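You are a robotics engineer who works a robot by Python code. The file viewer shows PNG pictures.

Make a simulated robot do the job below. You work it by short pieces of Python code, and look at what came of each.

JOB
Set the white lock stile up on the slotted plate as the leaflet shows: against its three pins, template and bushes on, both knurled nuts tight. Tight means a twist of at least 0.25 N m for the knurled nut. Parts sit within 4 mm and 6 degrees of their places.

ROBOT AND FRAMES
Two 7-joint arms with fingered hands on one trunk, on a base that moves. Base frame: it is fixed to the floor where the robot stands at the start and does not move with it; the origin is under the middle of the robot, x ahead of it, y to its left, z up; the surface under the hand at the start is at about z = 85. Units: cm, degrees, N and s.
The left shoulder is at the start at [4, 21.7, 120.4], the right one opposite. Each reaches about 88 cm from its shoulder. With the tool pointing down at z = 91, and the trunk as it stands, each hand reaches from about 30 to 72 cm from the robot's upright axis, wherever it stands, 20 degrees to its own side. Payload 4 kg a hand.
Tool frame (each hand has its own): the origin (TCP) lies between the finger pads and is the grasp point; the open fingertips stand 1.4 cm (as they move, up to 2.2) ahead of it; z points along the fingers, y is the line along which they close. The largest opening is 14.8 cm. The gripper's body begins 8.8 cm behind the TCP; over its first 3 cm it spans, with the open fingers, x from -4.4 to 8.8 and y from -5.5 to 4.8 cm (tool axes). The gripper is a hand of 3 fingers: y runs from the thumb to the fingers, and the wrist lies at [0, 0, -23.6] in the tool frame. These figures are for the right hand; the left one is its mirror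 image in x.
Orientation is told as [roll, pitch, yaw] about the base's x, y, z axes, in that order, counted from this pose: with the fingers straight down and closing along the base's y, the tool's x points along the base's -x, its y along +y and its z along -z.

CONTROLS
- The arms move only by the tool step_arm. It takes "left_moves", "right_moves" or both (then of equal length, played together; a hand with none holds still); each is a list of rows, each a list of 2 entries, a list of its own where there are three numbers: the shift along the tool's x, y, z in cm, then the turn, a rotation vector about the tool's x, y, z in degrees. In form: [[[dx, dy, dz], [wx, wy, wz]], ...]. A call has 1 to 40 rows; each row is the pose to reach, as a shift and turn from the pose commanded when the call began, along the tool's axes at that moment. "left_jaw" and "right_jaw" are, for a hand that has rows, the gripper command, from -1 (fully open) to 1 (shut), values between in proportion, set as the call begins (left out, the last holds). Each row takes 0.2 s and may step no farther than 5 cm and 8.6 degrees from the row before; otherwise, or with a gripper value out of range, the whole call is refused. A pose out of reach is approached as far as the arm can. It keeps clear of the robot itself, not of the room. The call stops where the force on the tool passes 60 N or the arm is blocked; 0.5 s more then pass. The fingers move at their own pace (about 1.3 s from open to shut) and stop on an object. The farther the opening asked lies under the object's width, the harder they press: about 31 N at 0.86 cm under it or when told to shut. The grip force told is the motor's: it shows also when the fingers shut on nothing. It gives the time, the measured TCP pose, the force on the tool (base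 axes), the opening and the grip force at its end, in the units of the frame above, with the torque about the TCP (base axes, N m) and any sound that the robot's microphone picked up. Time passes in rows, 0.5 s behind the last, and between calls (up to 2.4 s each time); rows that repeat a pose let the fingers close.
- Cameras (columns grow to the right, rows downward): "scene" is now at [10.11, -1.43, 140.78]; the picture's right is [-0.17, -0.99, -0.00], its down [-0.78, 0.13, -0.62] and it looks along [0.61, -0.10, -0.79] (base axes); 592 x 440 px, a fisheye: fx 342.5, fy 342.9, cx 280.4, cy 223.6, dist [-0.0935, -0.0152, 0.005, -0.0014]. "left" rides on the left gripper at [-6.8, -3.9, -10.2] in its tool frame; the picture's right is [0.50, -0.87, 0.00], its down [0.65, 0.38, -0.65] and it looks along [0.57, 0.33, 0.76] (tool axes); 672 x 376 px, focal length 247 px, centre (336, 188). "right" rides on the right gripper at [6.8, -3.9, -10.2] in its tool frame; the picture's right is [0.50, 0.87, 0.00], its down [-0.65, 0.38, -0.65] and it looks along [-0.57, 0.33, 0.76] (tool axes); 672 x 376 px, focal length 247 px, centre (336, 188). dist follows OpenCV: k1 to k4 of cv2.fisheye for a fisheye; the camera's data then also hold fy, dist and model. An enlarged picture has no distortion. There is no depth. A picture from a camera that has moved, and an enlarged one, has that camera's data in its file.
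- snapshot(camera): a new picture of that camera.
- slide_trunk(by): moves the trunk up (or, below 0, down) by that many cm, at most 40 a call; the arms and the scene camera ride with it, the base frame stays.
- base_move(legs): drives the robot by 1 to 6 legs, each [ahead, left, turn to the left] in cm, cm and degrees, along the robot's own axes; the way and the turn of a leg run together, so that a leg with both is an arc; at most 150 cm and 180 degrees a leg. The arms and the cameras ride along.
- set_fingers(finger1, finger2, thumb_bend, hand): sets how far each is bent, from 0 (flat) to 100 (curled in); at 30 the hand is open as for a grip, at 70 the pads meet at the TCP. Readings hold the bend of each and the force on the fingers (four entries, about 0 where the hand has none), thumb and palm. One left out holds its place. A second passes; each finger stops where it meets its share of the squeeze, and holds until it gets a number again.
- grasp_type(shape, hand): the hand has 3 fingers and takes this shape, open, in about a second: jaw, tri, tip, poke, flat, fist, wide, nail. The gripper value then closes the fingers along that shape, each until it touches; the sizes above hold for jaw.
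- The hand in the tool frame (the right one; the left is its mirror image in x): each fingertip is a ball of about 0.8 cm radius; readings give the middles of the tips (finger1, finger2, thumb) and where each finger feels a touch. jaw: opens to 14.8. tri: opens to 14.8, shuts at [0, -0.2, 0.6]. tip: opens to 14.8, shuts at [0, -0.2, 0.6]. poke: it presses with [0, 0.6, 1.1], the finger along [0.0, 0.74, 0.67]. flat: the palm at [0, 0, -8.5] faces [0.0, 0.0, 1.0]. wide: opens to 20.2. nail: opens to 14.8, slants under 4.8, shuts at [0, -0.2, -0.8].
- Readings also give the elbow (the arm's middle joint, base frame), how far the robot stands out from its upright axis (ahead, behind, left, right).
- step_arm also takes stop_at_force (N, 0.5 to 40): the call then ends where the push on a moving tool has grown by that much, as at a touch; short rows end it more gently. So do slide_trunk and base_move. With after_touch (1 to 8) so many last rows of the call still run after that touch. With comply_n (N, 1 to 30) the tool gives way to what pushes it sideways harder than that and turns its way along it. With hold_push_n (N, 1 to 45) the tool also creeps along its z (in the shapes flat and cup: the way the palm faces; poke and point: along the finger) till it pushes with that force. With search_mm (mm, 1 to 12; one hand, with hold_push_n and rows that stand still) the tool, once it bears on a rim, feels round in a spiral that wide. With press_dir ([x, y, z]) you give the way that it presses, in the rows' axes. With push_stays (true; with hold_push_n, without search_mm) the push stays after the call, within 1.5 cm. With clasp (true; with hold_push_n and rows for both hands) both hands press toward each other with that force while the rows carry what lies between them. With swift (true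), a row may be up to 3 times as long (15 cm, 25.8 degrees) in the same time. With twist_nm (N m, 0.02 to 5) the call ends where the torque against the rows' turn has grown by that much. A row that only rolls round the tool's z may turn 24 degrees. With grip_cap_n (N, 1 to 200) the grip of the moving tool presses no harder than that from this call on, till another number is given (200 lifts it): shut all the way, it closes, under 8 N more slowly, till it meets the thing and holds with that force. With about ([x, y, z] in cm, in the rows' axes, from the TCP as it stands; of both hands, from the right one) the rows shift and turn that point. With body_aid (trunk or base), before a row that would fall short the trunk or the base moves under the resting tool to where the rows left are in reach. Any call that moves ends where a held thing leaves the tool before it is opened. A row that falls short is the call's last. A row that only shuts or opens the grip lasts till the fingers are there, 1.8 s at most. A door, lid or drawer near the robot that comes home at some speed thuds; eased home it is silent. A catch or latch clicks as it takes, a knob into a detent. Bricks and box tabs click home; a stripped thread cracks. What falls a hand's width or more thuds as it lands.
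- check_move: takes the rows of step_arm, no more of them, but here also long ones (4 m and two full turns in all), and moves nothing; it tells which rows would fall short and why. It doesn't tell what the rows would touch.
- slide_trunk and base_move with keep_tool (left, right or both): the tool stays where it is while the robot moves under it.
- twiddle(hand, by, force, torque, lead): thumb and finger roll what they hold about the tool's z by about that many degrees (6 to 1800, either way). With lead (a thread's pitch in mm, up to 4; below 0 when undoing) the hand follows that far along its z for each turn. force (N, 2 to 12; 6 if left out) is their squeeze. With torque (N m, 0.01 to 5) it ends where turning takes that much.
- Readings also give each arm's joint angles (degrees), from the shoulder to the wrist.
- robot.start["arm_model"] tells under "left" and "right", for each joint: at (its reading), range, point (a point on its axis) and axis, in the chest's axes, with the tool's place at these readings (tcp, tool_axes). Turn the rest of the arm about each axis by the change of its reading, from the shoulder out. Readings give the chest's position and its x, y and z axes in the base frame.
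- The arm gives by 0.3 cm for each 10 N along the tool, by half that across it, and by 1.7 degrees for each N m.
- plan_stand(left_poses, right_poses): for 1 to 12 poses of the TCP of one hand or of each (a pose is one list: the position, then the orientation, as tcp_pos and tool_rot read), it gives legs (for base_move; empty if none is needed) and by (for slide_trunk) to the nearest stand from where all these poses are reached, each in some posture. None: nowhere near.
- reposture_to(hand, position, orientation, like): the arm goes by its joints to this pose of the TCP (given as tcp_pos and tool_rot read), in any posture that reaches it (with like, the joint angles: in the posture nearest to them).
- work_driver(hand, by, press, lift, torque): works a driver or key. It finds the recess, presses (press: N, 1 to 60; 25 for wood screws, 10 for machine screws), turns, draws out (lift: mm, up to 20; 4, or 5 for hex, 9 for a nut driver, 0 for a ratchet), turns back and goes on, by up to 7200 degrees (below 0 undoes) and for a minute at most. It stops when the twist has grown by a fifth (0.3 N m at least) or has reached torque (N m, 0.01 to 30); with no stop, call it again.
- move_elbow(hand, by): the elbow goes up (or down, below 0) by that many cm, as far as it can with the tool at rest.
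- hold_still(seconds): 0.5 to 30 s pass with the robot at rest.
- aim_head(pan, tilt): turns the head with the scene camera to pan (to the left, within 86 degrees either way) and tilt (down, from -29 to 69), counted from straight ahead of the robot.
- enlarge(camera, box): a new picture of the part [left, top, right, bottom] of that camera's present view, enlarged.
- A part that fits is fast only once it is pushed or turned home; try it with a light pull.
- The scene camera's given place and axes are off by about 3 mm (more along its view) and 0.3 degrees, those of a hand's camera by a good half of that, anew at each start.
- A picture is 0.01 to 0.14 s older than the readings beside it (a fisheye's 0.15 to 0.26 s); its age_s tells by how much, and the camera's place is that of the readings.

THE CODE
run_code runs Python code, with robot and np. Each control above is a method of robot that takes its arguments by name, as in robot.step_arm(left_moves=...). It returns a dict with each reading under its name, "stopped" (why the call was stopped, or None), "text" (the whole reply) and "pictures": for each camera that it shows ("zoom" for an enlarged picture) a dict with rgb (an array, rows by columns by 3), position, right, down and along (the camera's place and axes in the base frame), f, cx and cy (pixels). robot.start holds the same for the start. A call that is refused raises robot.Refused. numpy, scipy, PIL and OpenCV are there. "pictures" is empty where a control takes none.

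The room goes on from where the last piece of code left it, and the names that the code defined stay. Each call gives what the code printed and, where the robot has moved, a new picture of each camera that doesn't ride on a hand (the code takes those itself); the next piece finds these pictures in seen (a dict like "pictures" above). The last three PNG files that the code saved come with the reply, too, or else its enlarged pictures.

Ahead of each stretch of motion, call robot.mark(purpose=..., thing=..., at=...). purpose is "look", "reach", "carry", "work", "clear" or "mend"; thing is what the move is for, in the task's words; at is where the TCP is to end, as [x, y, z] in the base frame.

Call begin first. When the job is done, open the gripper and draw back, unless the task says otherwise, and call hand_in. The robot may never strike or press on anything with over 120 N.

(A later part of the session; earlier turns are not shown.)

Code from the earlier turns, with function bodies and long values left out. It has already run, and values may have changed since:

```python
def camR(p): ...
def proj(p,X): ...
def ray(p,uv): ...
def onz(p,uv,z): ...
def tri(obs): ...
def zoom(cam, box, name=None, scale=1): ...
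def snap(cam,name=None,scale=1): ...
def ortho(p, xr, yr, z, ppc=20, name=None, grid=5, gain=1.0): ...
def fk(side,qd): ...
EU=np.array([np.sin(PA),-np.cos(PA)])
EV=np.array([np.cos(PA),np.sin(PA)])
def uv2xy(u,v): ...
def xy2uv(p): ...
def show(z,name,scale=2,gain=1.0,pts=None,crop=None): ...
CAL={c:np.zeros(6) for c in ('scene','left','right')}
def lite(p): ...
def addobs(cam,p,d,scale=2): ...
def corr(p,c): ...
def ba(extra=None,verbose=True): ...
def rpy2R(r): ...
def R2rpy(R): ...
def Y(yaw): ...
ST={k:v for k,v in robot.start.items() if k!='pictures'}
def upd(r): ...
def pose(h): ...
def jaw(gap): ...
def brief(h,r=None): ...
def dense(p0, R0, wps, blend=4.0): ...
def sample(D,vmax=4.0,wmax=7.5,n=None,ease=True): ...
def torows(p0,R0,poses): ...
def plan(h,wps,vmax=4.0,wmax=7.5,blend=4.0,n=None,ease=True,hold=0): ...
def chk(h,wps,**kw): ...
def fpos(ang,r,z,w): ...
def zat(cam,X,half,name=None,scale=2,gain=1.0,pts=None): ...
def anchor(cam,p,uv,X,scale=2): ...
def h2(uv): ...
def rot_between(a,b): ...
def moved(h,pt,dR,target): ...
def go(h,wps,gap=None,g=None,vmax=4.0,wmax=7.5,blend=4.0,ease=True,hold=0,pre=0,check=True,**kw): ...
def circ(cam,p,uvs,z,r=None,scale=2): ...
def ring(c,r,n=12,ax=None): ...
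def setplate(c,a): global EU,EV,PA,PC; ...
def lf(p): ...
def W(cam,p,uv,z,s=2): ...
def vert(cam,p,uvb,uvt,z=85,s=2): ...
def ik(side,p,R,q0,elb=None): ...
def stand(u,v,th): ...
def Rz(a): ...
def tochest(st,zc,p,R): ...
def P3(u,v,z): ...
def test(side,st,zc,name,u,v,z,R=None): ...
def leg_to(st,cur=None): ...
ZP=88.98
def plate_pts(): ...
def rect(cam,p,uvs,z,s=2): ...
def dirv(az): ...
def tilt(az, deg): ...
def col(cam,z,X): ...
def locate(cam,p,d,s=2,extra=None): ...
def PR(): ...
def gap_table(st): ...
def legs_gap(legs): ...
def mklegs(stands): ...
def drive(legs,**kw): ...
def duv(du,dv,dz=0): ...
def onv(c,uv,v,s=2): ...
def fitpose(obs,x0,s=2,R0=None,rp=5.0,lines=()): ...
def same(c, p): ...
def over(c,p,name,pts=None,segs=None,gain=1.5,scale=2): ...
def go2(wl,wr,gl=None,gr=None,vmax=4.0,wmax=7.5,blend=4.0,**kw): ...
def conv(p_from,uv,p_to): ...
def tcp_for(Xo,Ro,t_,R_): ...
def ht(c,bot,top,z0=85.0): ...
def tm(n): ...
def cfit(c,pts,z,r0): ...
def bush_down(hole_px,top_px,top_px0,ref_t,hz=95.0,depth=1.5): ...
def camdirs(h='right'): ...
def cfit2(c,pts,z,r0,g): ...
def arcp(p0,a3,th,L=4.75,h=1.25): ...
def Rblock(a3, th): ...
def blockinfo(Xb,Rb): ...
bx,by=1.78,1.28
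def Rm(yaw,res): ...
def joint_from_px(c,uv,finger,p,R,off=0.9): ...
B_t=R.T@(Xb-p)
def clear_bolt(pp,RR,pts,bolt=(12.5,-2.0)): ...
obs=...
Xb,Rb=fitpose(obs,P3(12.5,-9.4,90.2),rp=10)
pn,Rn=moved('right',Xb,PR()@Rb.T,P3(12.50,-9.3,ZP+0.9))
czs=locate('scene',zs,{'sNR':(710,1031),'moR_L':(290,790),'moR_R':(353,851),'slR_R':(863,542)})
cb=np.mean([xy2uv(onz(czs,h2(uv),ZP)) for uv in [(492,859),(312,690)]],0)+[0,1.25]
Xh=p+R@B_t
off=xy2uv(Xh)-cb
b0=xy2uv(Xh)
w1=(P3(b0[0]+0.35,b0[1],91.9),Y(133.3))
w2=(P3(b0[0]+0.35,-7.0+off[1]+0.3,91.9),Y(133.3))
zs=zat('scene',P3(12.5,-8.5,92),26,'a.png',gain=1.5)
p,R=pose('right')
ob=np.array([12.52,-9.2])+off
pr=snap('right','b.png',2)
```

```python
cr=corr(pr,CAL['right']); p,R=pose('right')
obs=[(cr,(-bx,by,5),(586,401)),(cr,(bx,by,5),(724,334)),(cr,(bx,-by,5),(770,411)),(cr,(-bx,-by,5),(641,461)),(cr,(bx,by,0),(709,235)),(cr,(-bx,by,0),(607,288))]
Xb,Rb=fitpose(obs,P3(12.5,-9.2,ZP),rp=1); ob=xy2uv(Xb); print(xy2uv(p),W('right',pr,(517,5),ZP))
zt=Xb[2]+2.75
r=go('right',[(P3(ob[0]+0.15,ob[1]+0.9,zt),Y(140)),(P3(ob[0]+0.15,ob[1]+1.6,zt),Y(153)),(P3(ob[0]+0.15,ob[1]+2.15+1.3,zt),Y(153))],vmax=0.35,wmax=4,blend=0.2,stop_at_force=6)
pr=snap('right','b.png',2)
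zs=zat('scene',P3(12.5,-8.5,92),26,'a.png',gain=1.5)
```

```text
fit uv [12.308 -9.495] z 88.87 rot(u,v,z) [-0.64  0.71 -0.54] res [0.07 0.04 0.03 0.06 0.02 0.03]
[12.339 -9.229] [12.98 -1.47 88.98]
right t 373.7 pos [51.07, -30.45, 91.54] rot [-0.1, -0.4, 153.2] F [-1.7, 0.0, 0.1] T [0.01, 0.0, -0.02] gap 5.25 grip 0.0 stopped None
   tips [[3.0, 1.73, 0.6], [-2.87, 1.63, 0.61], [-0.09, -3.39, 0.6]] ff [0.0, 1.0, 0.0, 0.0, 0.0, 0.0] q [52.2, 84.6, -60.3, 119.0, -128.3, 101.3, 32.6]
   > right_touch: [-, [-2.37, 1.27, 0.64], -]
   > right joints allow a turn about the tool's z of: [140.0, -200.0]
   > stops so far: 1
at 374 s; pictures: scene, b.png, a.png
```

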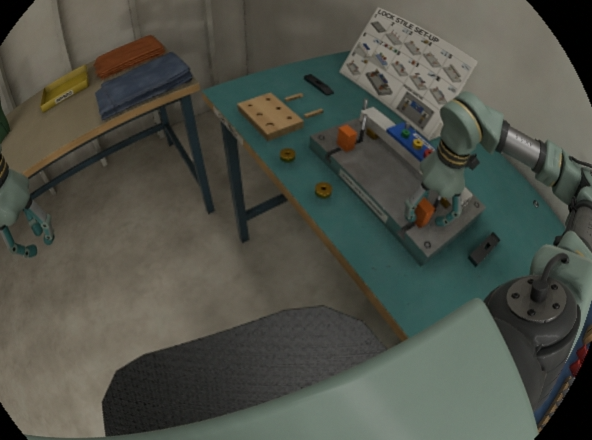

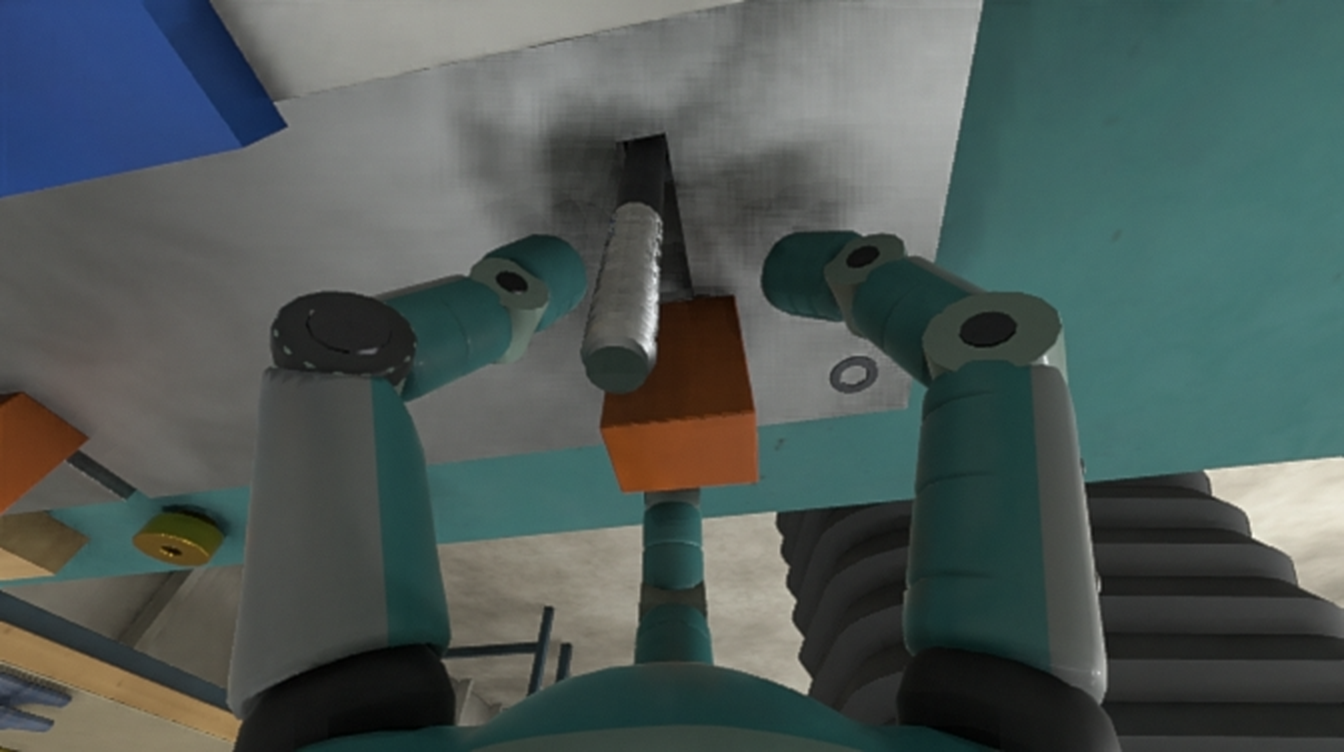

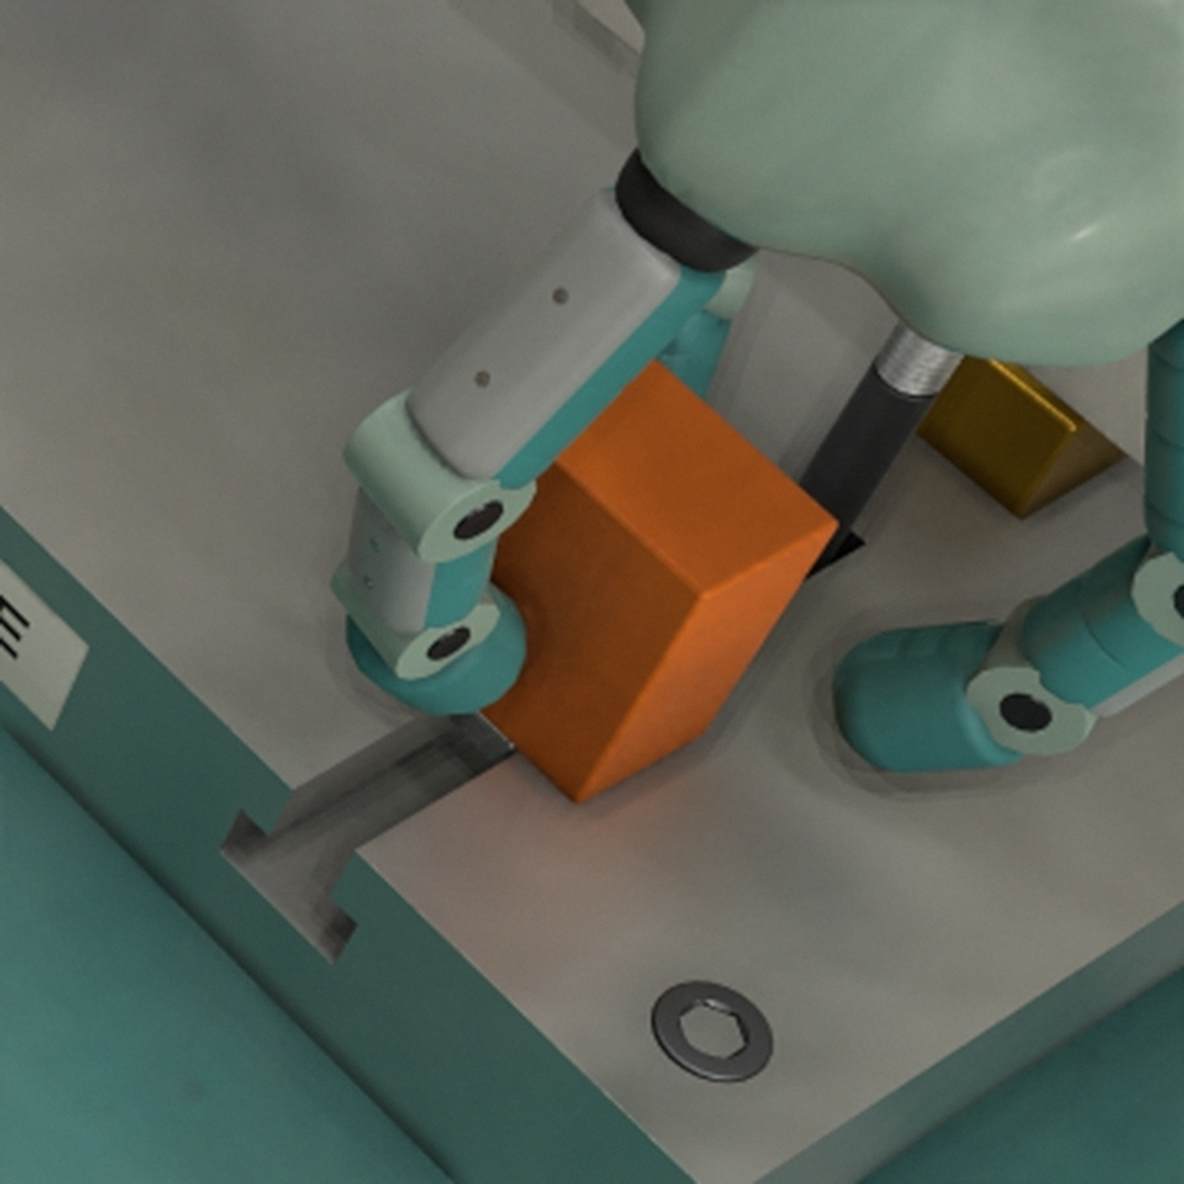

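```python
czs=locate('scene',zs,{'sNR':(712,1031),'moR_L':(292,790),'moR_R':(355,851),'slR_R':(865,542)})
cr=locate('right',pr,{'sNR':(853,374),'cNR':(908,407),'slR_L':(615,142),'slR_R':(665,133)})
obs=[(cr,(-bx,by,5),(601,427)),(cr,(bx,by,5),(756,412)),(cr,(bx,-by,5),(758,483)),(cr,(-bx,-by,5),(622,492)),(cr,(bx,by,0),(734,295)),
 (czs,(bx,by,5),(839,523)),(czs,(bx,-by,5),(702,594)),(czs,(bx,-by,0),(579,803)),(czs,(bx,by,0),(703,733)),(czs,(-bx,by,5),(657,360))]
Xb,Rb=fitpose(obs,P3(12.5,-7,ZP),rp=3)
print('bolt top',xy2uv(onz(cr,h2((617,367)),96.72)))
zR=zat('scene',P3(26.7,5.8,86),26,'c.png',gain=1.8)
```

```text
locate scene [ 0.    0.05  0.02 -0.04  0.02  0.11] res 0.023
  locate right [-0.05  0.   -0.05 -0.03 -0.07  0.11] res 0.027
  fit uv [12.52  -7.357] z 88.94 rot(u,v,z) [ 0.3   0.1  -2.69] res [0.02 0.02 0.02 0.02 0.06 0.04 0.04 0.09 0.04 0.13]
bolt top [12.486 -2.121]
at 374 s; pictures: c.png
```

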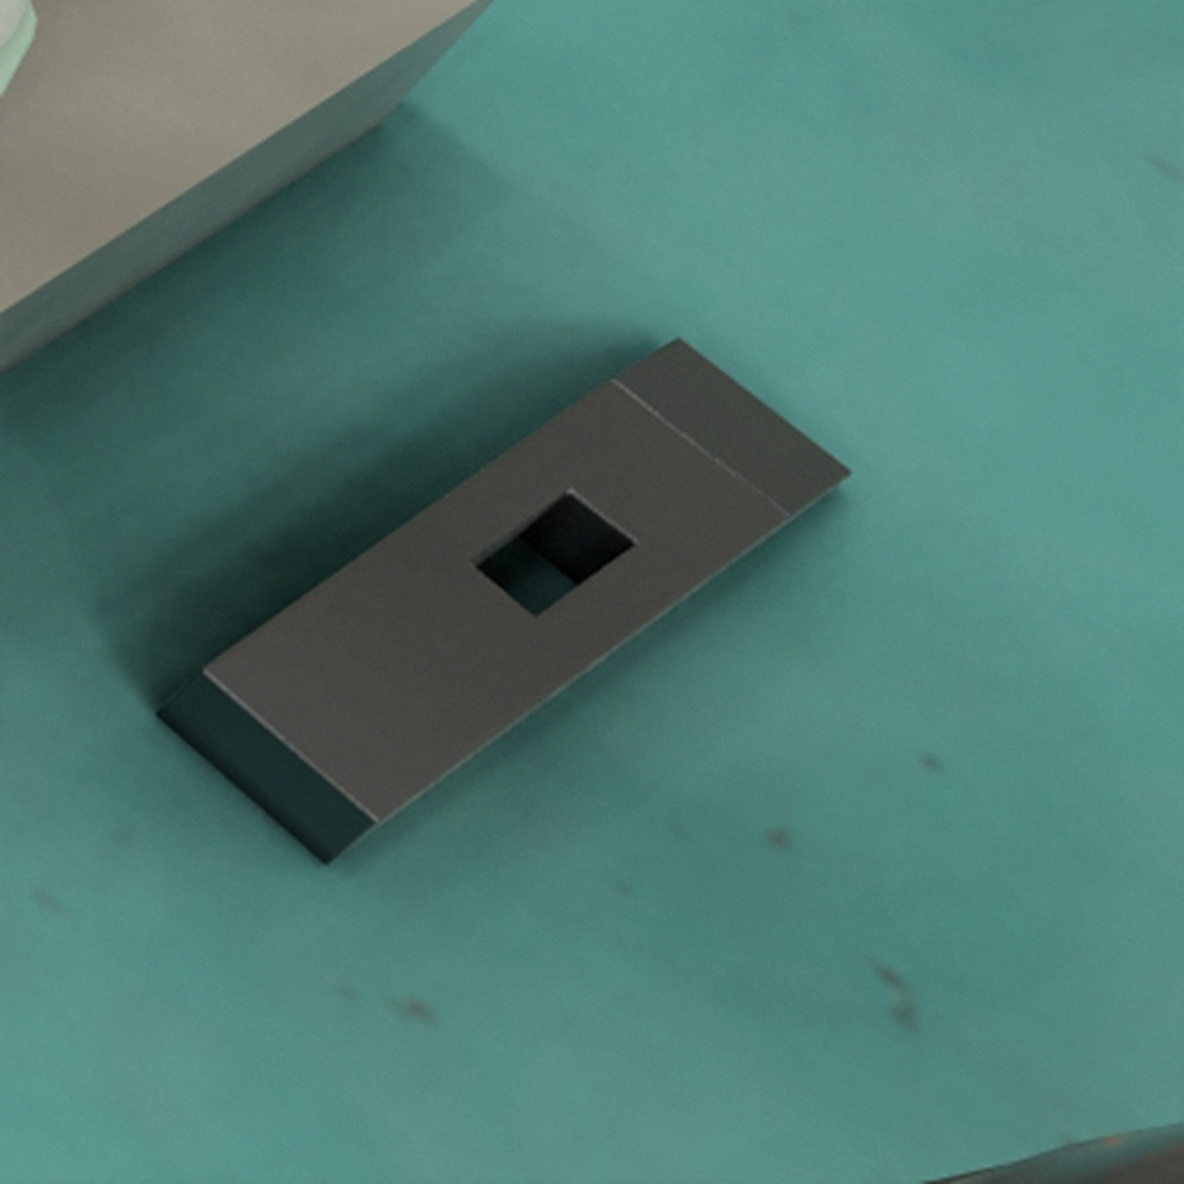

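```python
cR=corr(zR,CAL['scene'])
print('h',ht(cR,(156,713),(204,669)),ht(cR,(327,864),(378,821)))
sp={n:xy2uv(onz(cR,h2(uv),86.4)) for n,uv in dict(HL=(204,669),HR=(378,821),s1=(473,566),s2=(570,488),s3=(638,544),s4=(536,617),TL=(614,380),TR=(791,516)).items()}
print(sp); SC=(sp['s1']+sp['s2']+sp['s3']+sp['s4'])/4; print(SC)
for z in (85.3,85.5,85.7): print(z,xy2uv(onz(cR,h2((679,338)),z)),xy2uv(onz(cR,h2((852,473)),z)))
p,R=pose('right')
r=go('right',[(p+np.array([*(0.4*EU+0.38*EV),0]),R)],vmax=0.2,stop_at_force=5)
zs=zat('scene',P3(12.5,-8.5,92),26,'a.png',gain=1.5)
p,R=pose('right')
RS_=Y(193.3); tS=np.array([SC[0]+1.85,SC[1]-0.35])
robot.mark(purpose="reach", thing="strap", at=P3(*tS,86.5).round(1).tolist())
r=go('right',[(p+np.array([*(-0.5*EV-0.2*EU),0.4]),R),(p+np.array([*(-0.6*EV-0.2*EU),8]),R),(P3(26,3,98),Y(188)),(P3(*tS,91),RS_)],vmax=3,blend=1.0)
pr=snap('right','b.png',2)
```

```text
h 86.34503919681265 86.34061519699381
{'HL': array([25.2 , -0.45]), 'HR': array([28.155, -0.452]), 's1': array([26.182,  4.491]), 's2': array([26.092,  6.964]), 's3': array([27.252,  6.946]), 's4': array([27.234,  4.509]), 'TL': array([25.225,  9.304]), 'TR': array([28.168,  9.363])}
[26.69   5.728]
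85.3 [25.171 12.126] [28.149 12.115]
85.5 [25.19  11.898] [28.157 11.887]
85.7 [25.208 11.67 ] [28.165 11.659]
right t 375.7 pos [51.47, -30.79, 91.47] rot [-0.1, -0.4, 153.2] F [-1.5, -0.1, 0.9] T [0.01, 0.03, 0.04] gap 5.27 grip 0.0 stopped None
   tips [[3.0, 1.73, 0.6], [-2.99, 1.68, 0.73], [-0.09, -3.39, 0.6]] ff [0.1, 1.5, 0.0, 0.0, 0.0, 0.1] q [51.7, 85.5, -60.4, 119.0, -127.6, 100.3, 32.2]
   > right_touch: [-, [-2.56, 1.33, 0.55], -]
   > right joints allow a turn about the tool's z of: [140.0, -200.0]
   > stops so far: 1
right t 378.7 pos [66.21, -43.44, 90.96] rot [0.0, 0.1, -166.8] F [-0.6, 0.3, -0.2] T [-0.01, -0.04, 0.03] gap 5.24 grip 0.1 stopped None
   tips [[3.0, 1.73, 0.6], [-2.94, 1.7, 0.67], [-0.09, -3.39, 0.6]] ff [0.1, 0.1, 0.0, 0.0, 0.0, 0.0] q [57.6, 111.1, -82.6, 112.8, -109.7, 75.7, -29.2]
   > right joints allow a turn about the tool's z of: [210.0, -140.0]
   > stops so far: 1
at 379 s; pictures: scene, a.png, b.png
```

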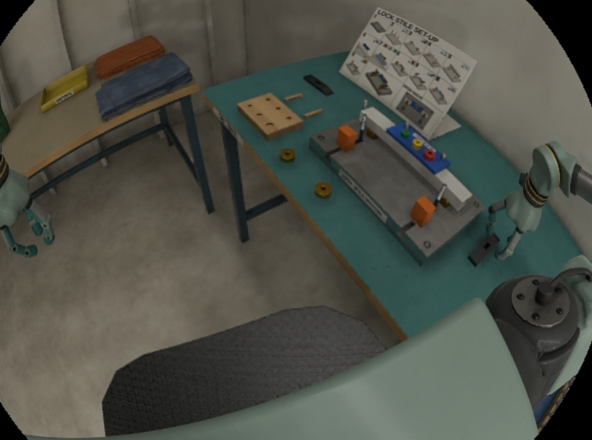

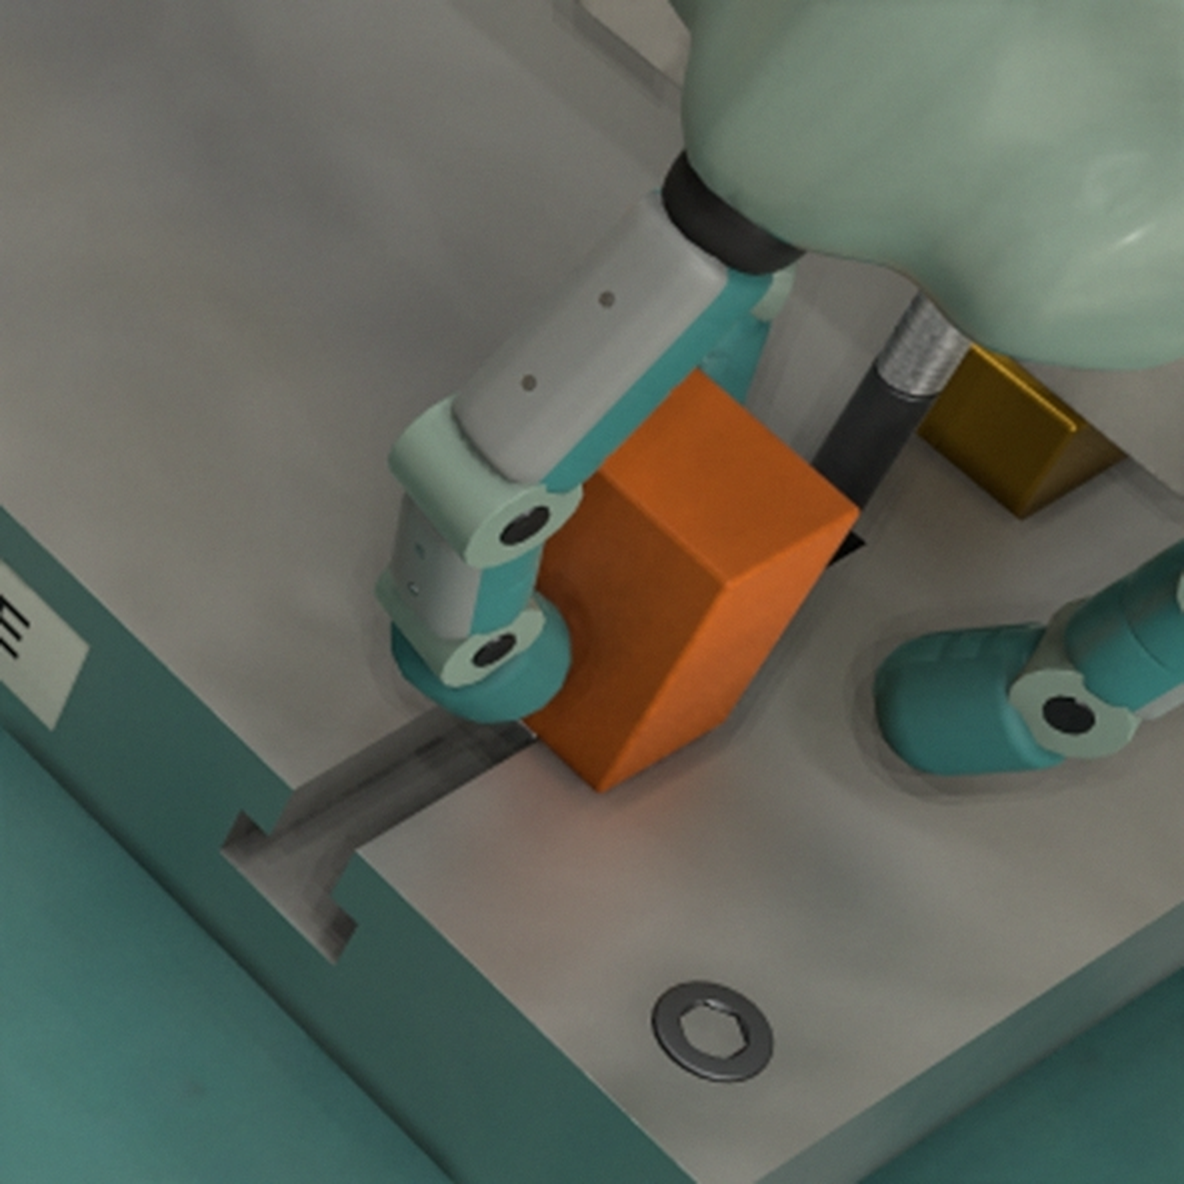

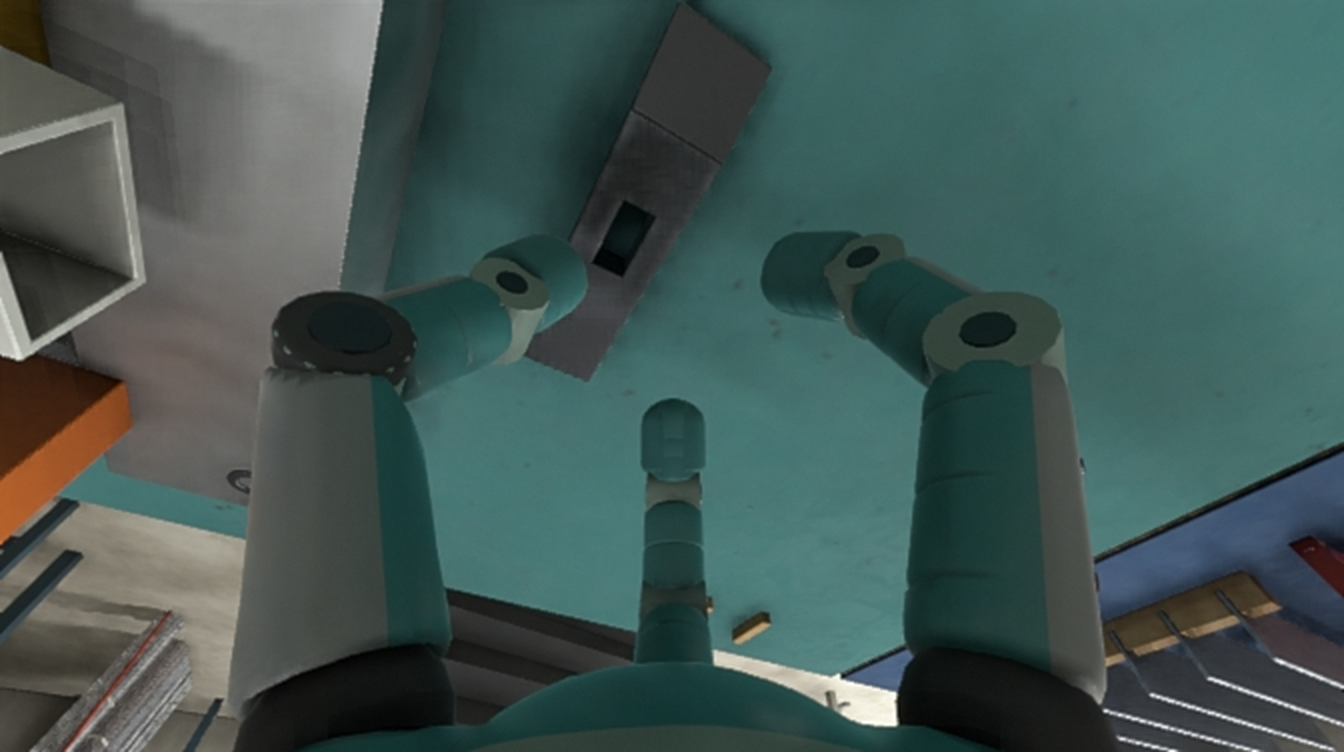

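```python
print('block R',[xy2uv(onz(czs,h2(uv),ZP+5)) for uv in [(860,511),(727,585),(698,369)]])
SM={'HL':(-1.5,-6.2,0),'HR':(1.5,-6.2,0),'s1':(-0.56,-1.22,0),'s2':(-0.56,1.22,0),'s3':(0.56,1.22,0),'s4':(0.56,-1.22,0),'TL':(-1.5,3.62,0),'TR':(1.5,3.62,0),'NL':(-1.5,6.2,-0.9),'NR':(1.5,6.2,-0.9)}
cr=corr(pr,CAL['right'])
def sobs(c,d): return [(c,SM[n],uv) for n,uv in d.items()]
Xs,Rs_=fitpose(sobs(cr,dict(NL=(681,2),NR=(772,68),TL=(632,109),TR=(722,165),s2=(625,199),s3=(657,218),s4=(623,277),s1=(591,262),HR=(587,382))),P3(26.7,5.7,86.4),rp=1)
r=upd(robot.set_fingers(finger1=68,finger2=68,thumb_bend=47,hand='right')); brief('right',r); print(ST['right_bend'])
pr=snap('right','b.png',2)
```

```text
block R [array([14.36 , -5.845]), array([14.294, -8.377]), array([11.383, -5.786])]
  fit uv [26.876  5.693] z 86.28 rot(u,v,z) [-0.19  0.64 -0.25] res [0.03 0.05 0.04 0.05 0.03 0.04 0.05 0.02 0.03]
right t 380.4 pos [66.11, -43.5, 91.09] rot [0.0, 0.2, -166.8] F [0.3, 0.0, 0.7] T [0.01, -0.01, -0.01] gap 4.23 grip 0.0 stopped None
   tips [[1.0, 0.59, 0.53], [-1.13, 0.57, 0.56], [0.01, -5.04, 0.62]] ff [0.0, 0.1, 0.0, 0.0, 0.1, 0.0] q [57.6, 111.1, -82.4, 112.9, -109.8, 75.9, -28.9]
   > right_mean force: [-0.09, 0.02, 0.04]
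   > stops so far: 1
[68.0, 68.0, 47.0]
at 380 s; pictures: scene, b.png
```

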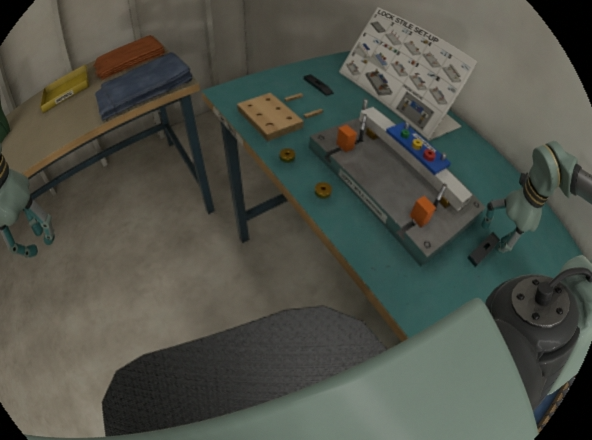

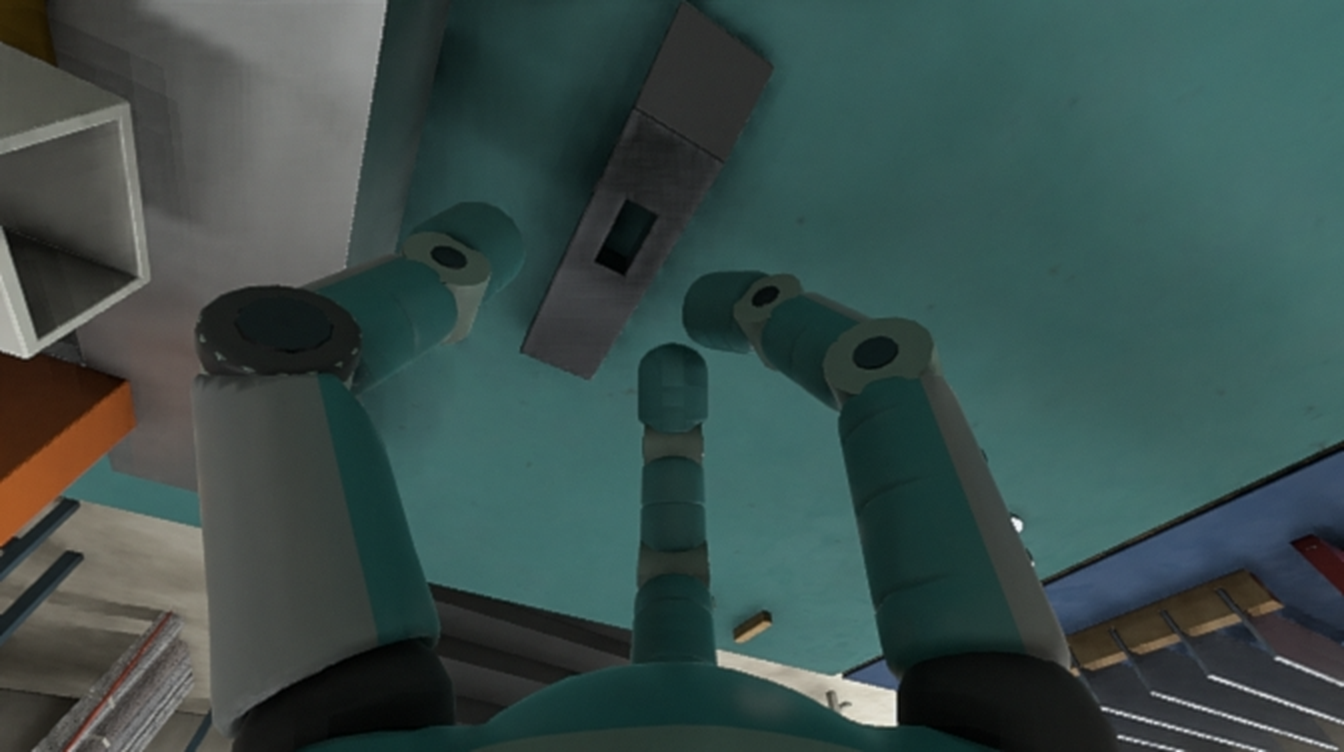

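```python
import inspect
print(SM, Xs)
cr=snap('right','r.png',2)
cs=snap('scene','s.png',2)
print(pose('right'))
```

```text
{'HL': (-1.5, -6.2, 0), 'HR': (1.5, -6.2, 0), 's1': (-0.56, -1.22, 0), 's2': (-0.56, 1.22, 0), 's3': (0.56, 1.22, 0), 's4': (0.56, -1.22, 0), 'TL': (-1.5, 3.62, 0), 'TR': (1.5, 3.62, 0), 'NL': (-1.5, 6.2, -0.9), 'NR': (1.5, 6.2, -0.9)} [ 65.798 -41.831  86.282]
(array([ 66.11, -43.5 ,  91.09]), array([[ 0.974,  0.228,  0.003],
       [ 0.228, -0.974,  0.001],
       [ 0.003, -0.   , -1.   ]]))
at 380 s; pictures: r.png, s.png
```

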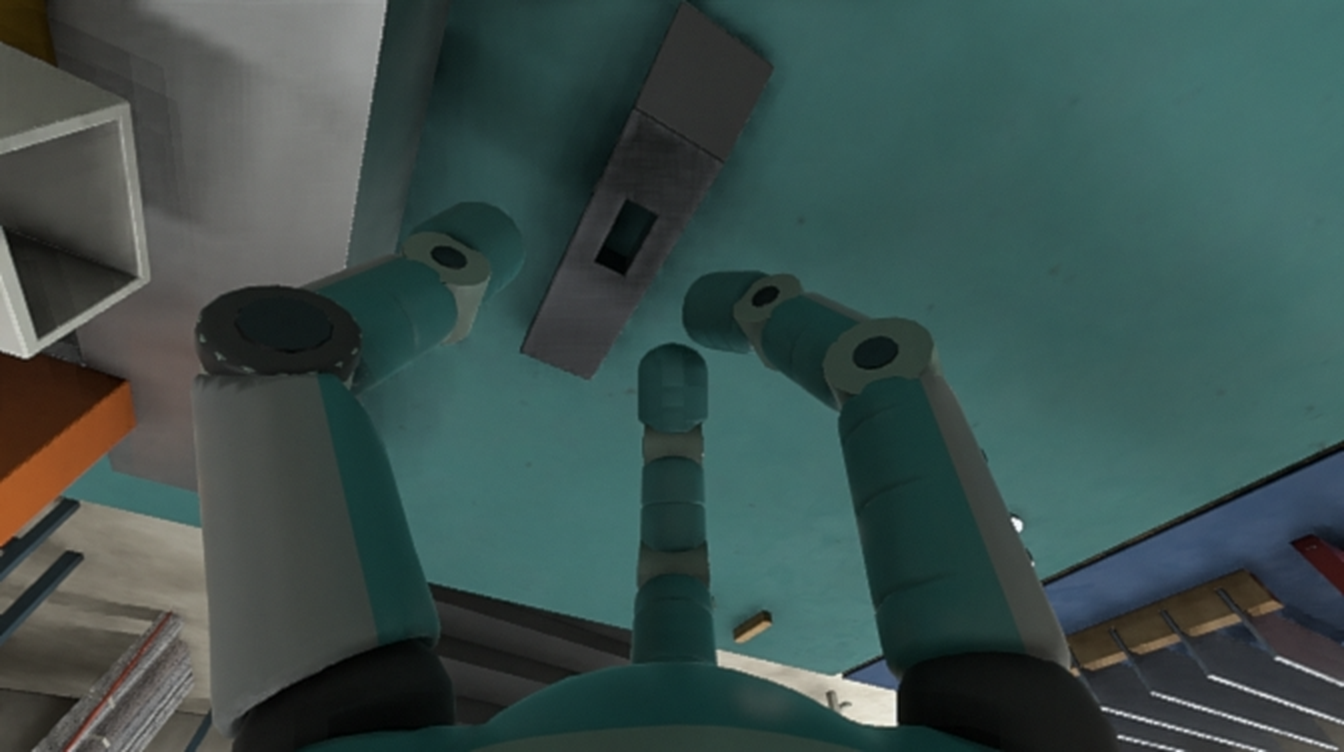

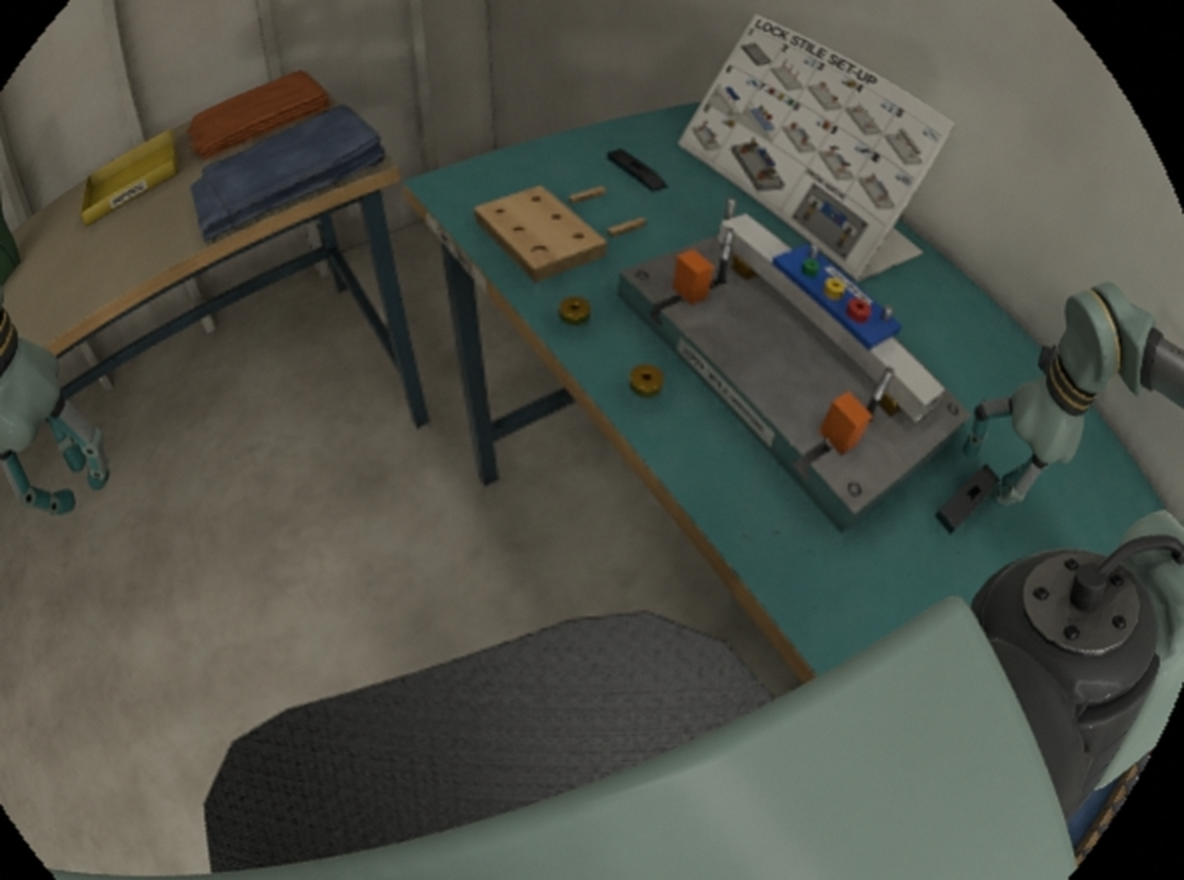

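```python
z=zoom('scene',[335,45,455,145],'z1.png',2)
print(z['rgb'].shape)
z=zoom('scene',[355,60,440,140],'z2.png',2)
print(xy2uv(ST['right_tcp_pos']), ST['right_fingertips'], ST['right_joint angles'])
```

```text
(592, 592, 3)
[28.572  5.613] [[1.0, 0.59, 0.53], [-1.13, 0.57, 0.56], [0.01, -5.04, 0.62]] [57.6, 111.1, -82.4, 112.9, -109.8, 75.9, -28.9]
at 380 s; pictures: z1.png, z2.png
```

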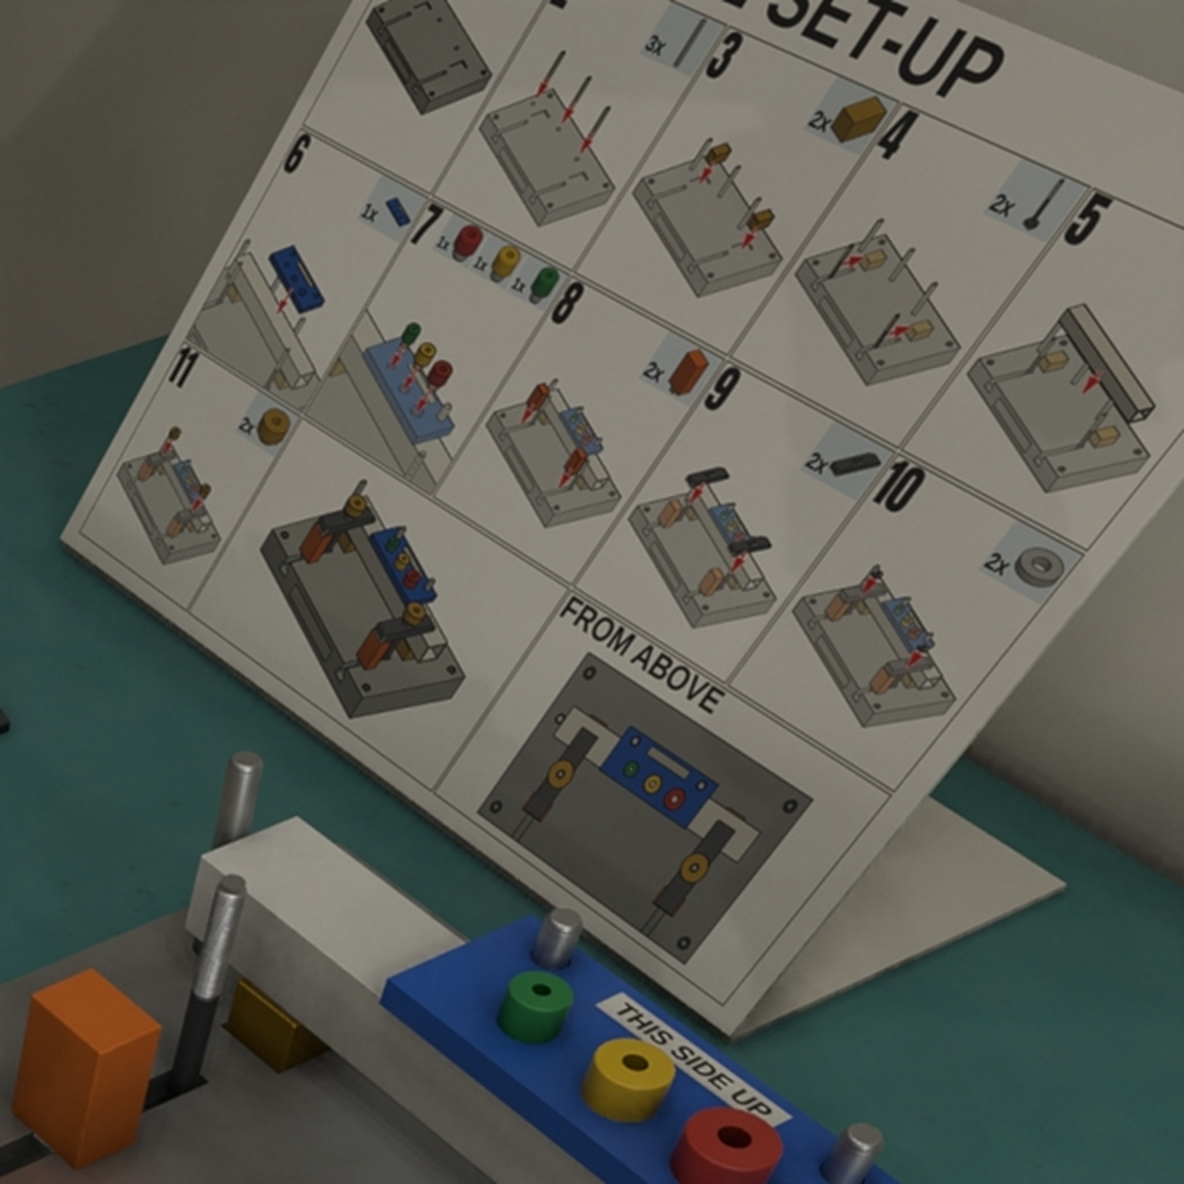

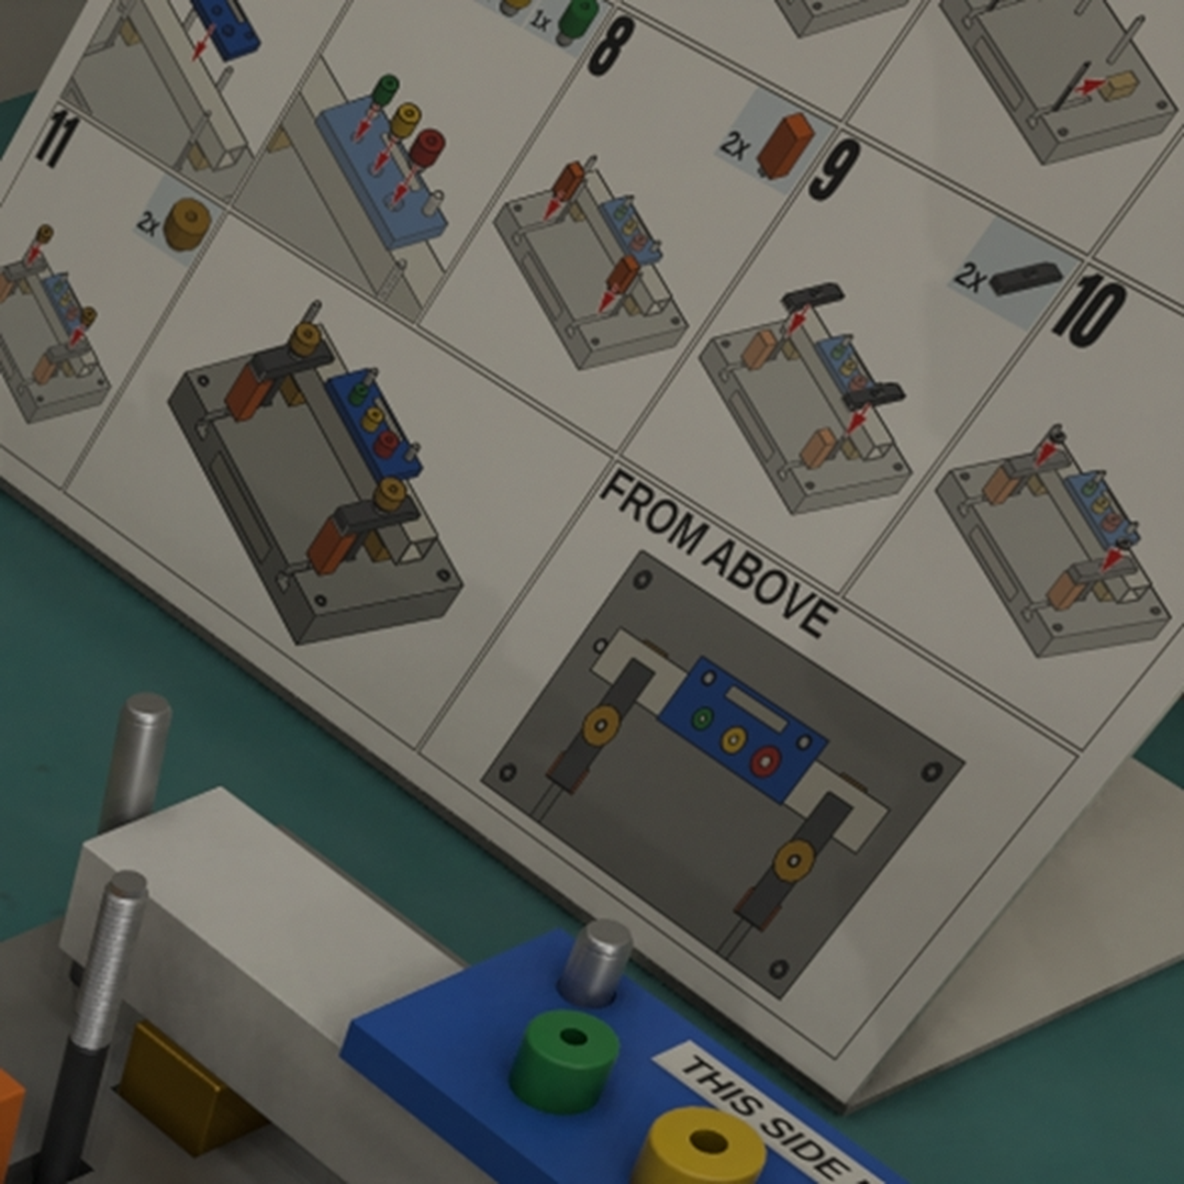

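```python
tgt=P3(26.88+1.85,5.69-0.35,86.55)
robot.mark(purpose='reach',thing='strap',at=[round(float(x),1) for x in tgt])
r=go('right',[(P3(26.88+1.87,5.69-0.33,89.0),RS_),(tgt,RS_)],vmax=1.0,blend=1.0,stop_at_force=2.5,grip_cap_n=28)
cr=snap('right','r.png',2); print(xy2uv(ST['right_tcp_pos']))
```

```text
right t 382.7 pos [65.79, -43.64, 86.64] rot [0.0, 0.2, -166.8] F [0.8, -0.1, 1.8] T [-0.03, 0.02, 0.03] gap 4.18 grip 0.1 stopped None
   tips [[1.0, 0.59, 0.53], [-1.0, 0.57, 0.62], [0.01, -5.04, 0.62]] ff [0.2, 0.6, 0.0, 0.1, 0.1, 0.0] q [58.0, 108.2, -90.1, 111.8, -111.1, 67.9, -24.2]
   > right_touch: [-, [-0.85, 0.55, 1.51], -]
   > right joints allow a turn about the tool's z of: [200.0, -150.0]
   > stops so far: 1
[28.634  5.269]
at 383 s; pictures: scene, r.png
```

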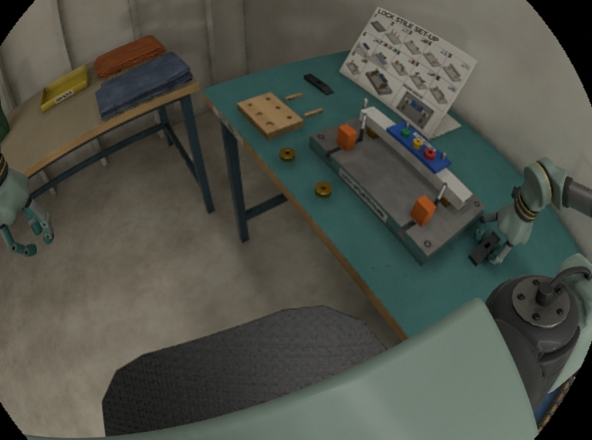

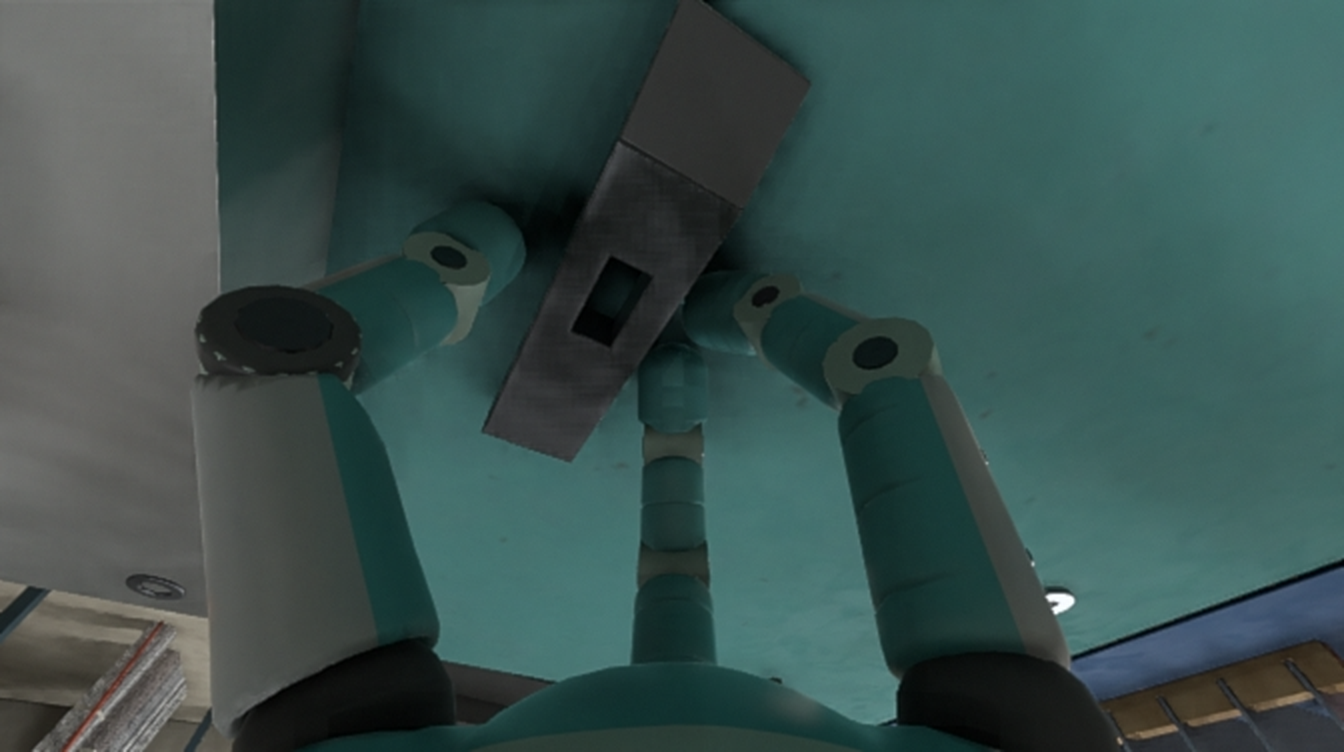

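```python
r=upd(robot.set_fingers(thumb_bend=70,hand='right')); brief('right',r); print(ST['right_bend'])
cr=snap('right','r.png',2)
```

```text
right t 384.0 pos [65.63, -43.34, 87.07] rot [-1.4, 0.1, -166.8] F [-0.1, 3.8, 14.0] T [0.66, 0.18, -0.04] gap 2.88 grip 11.0 stopped None
   tips [[1.0, 0.59, 0.53], [-1.11, 0.63, 0.48], [0.04, -3.62, 1.35]] ff [2.9, 2.6, 0.0, 0.1, 16.7, 0.0] q [58.6, 108.8, -89.8, 111.9, -110.2, 67.1, -24.7]
   > right_mean force: [0.33, 3.35, 9.07]
   > right_touch: [[0.96, 0.01, 0.69], [-1.17, -0.04, 0.71], [-0.07, -3.83, 1.99]]
   > stops so far: 1
[68.0, 68.0, 66.0]
at 384 s; pictures: scene, r.png
```

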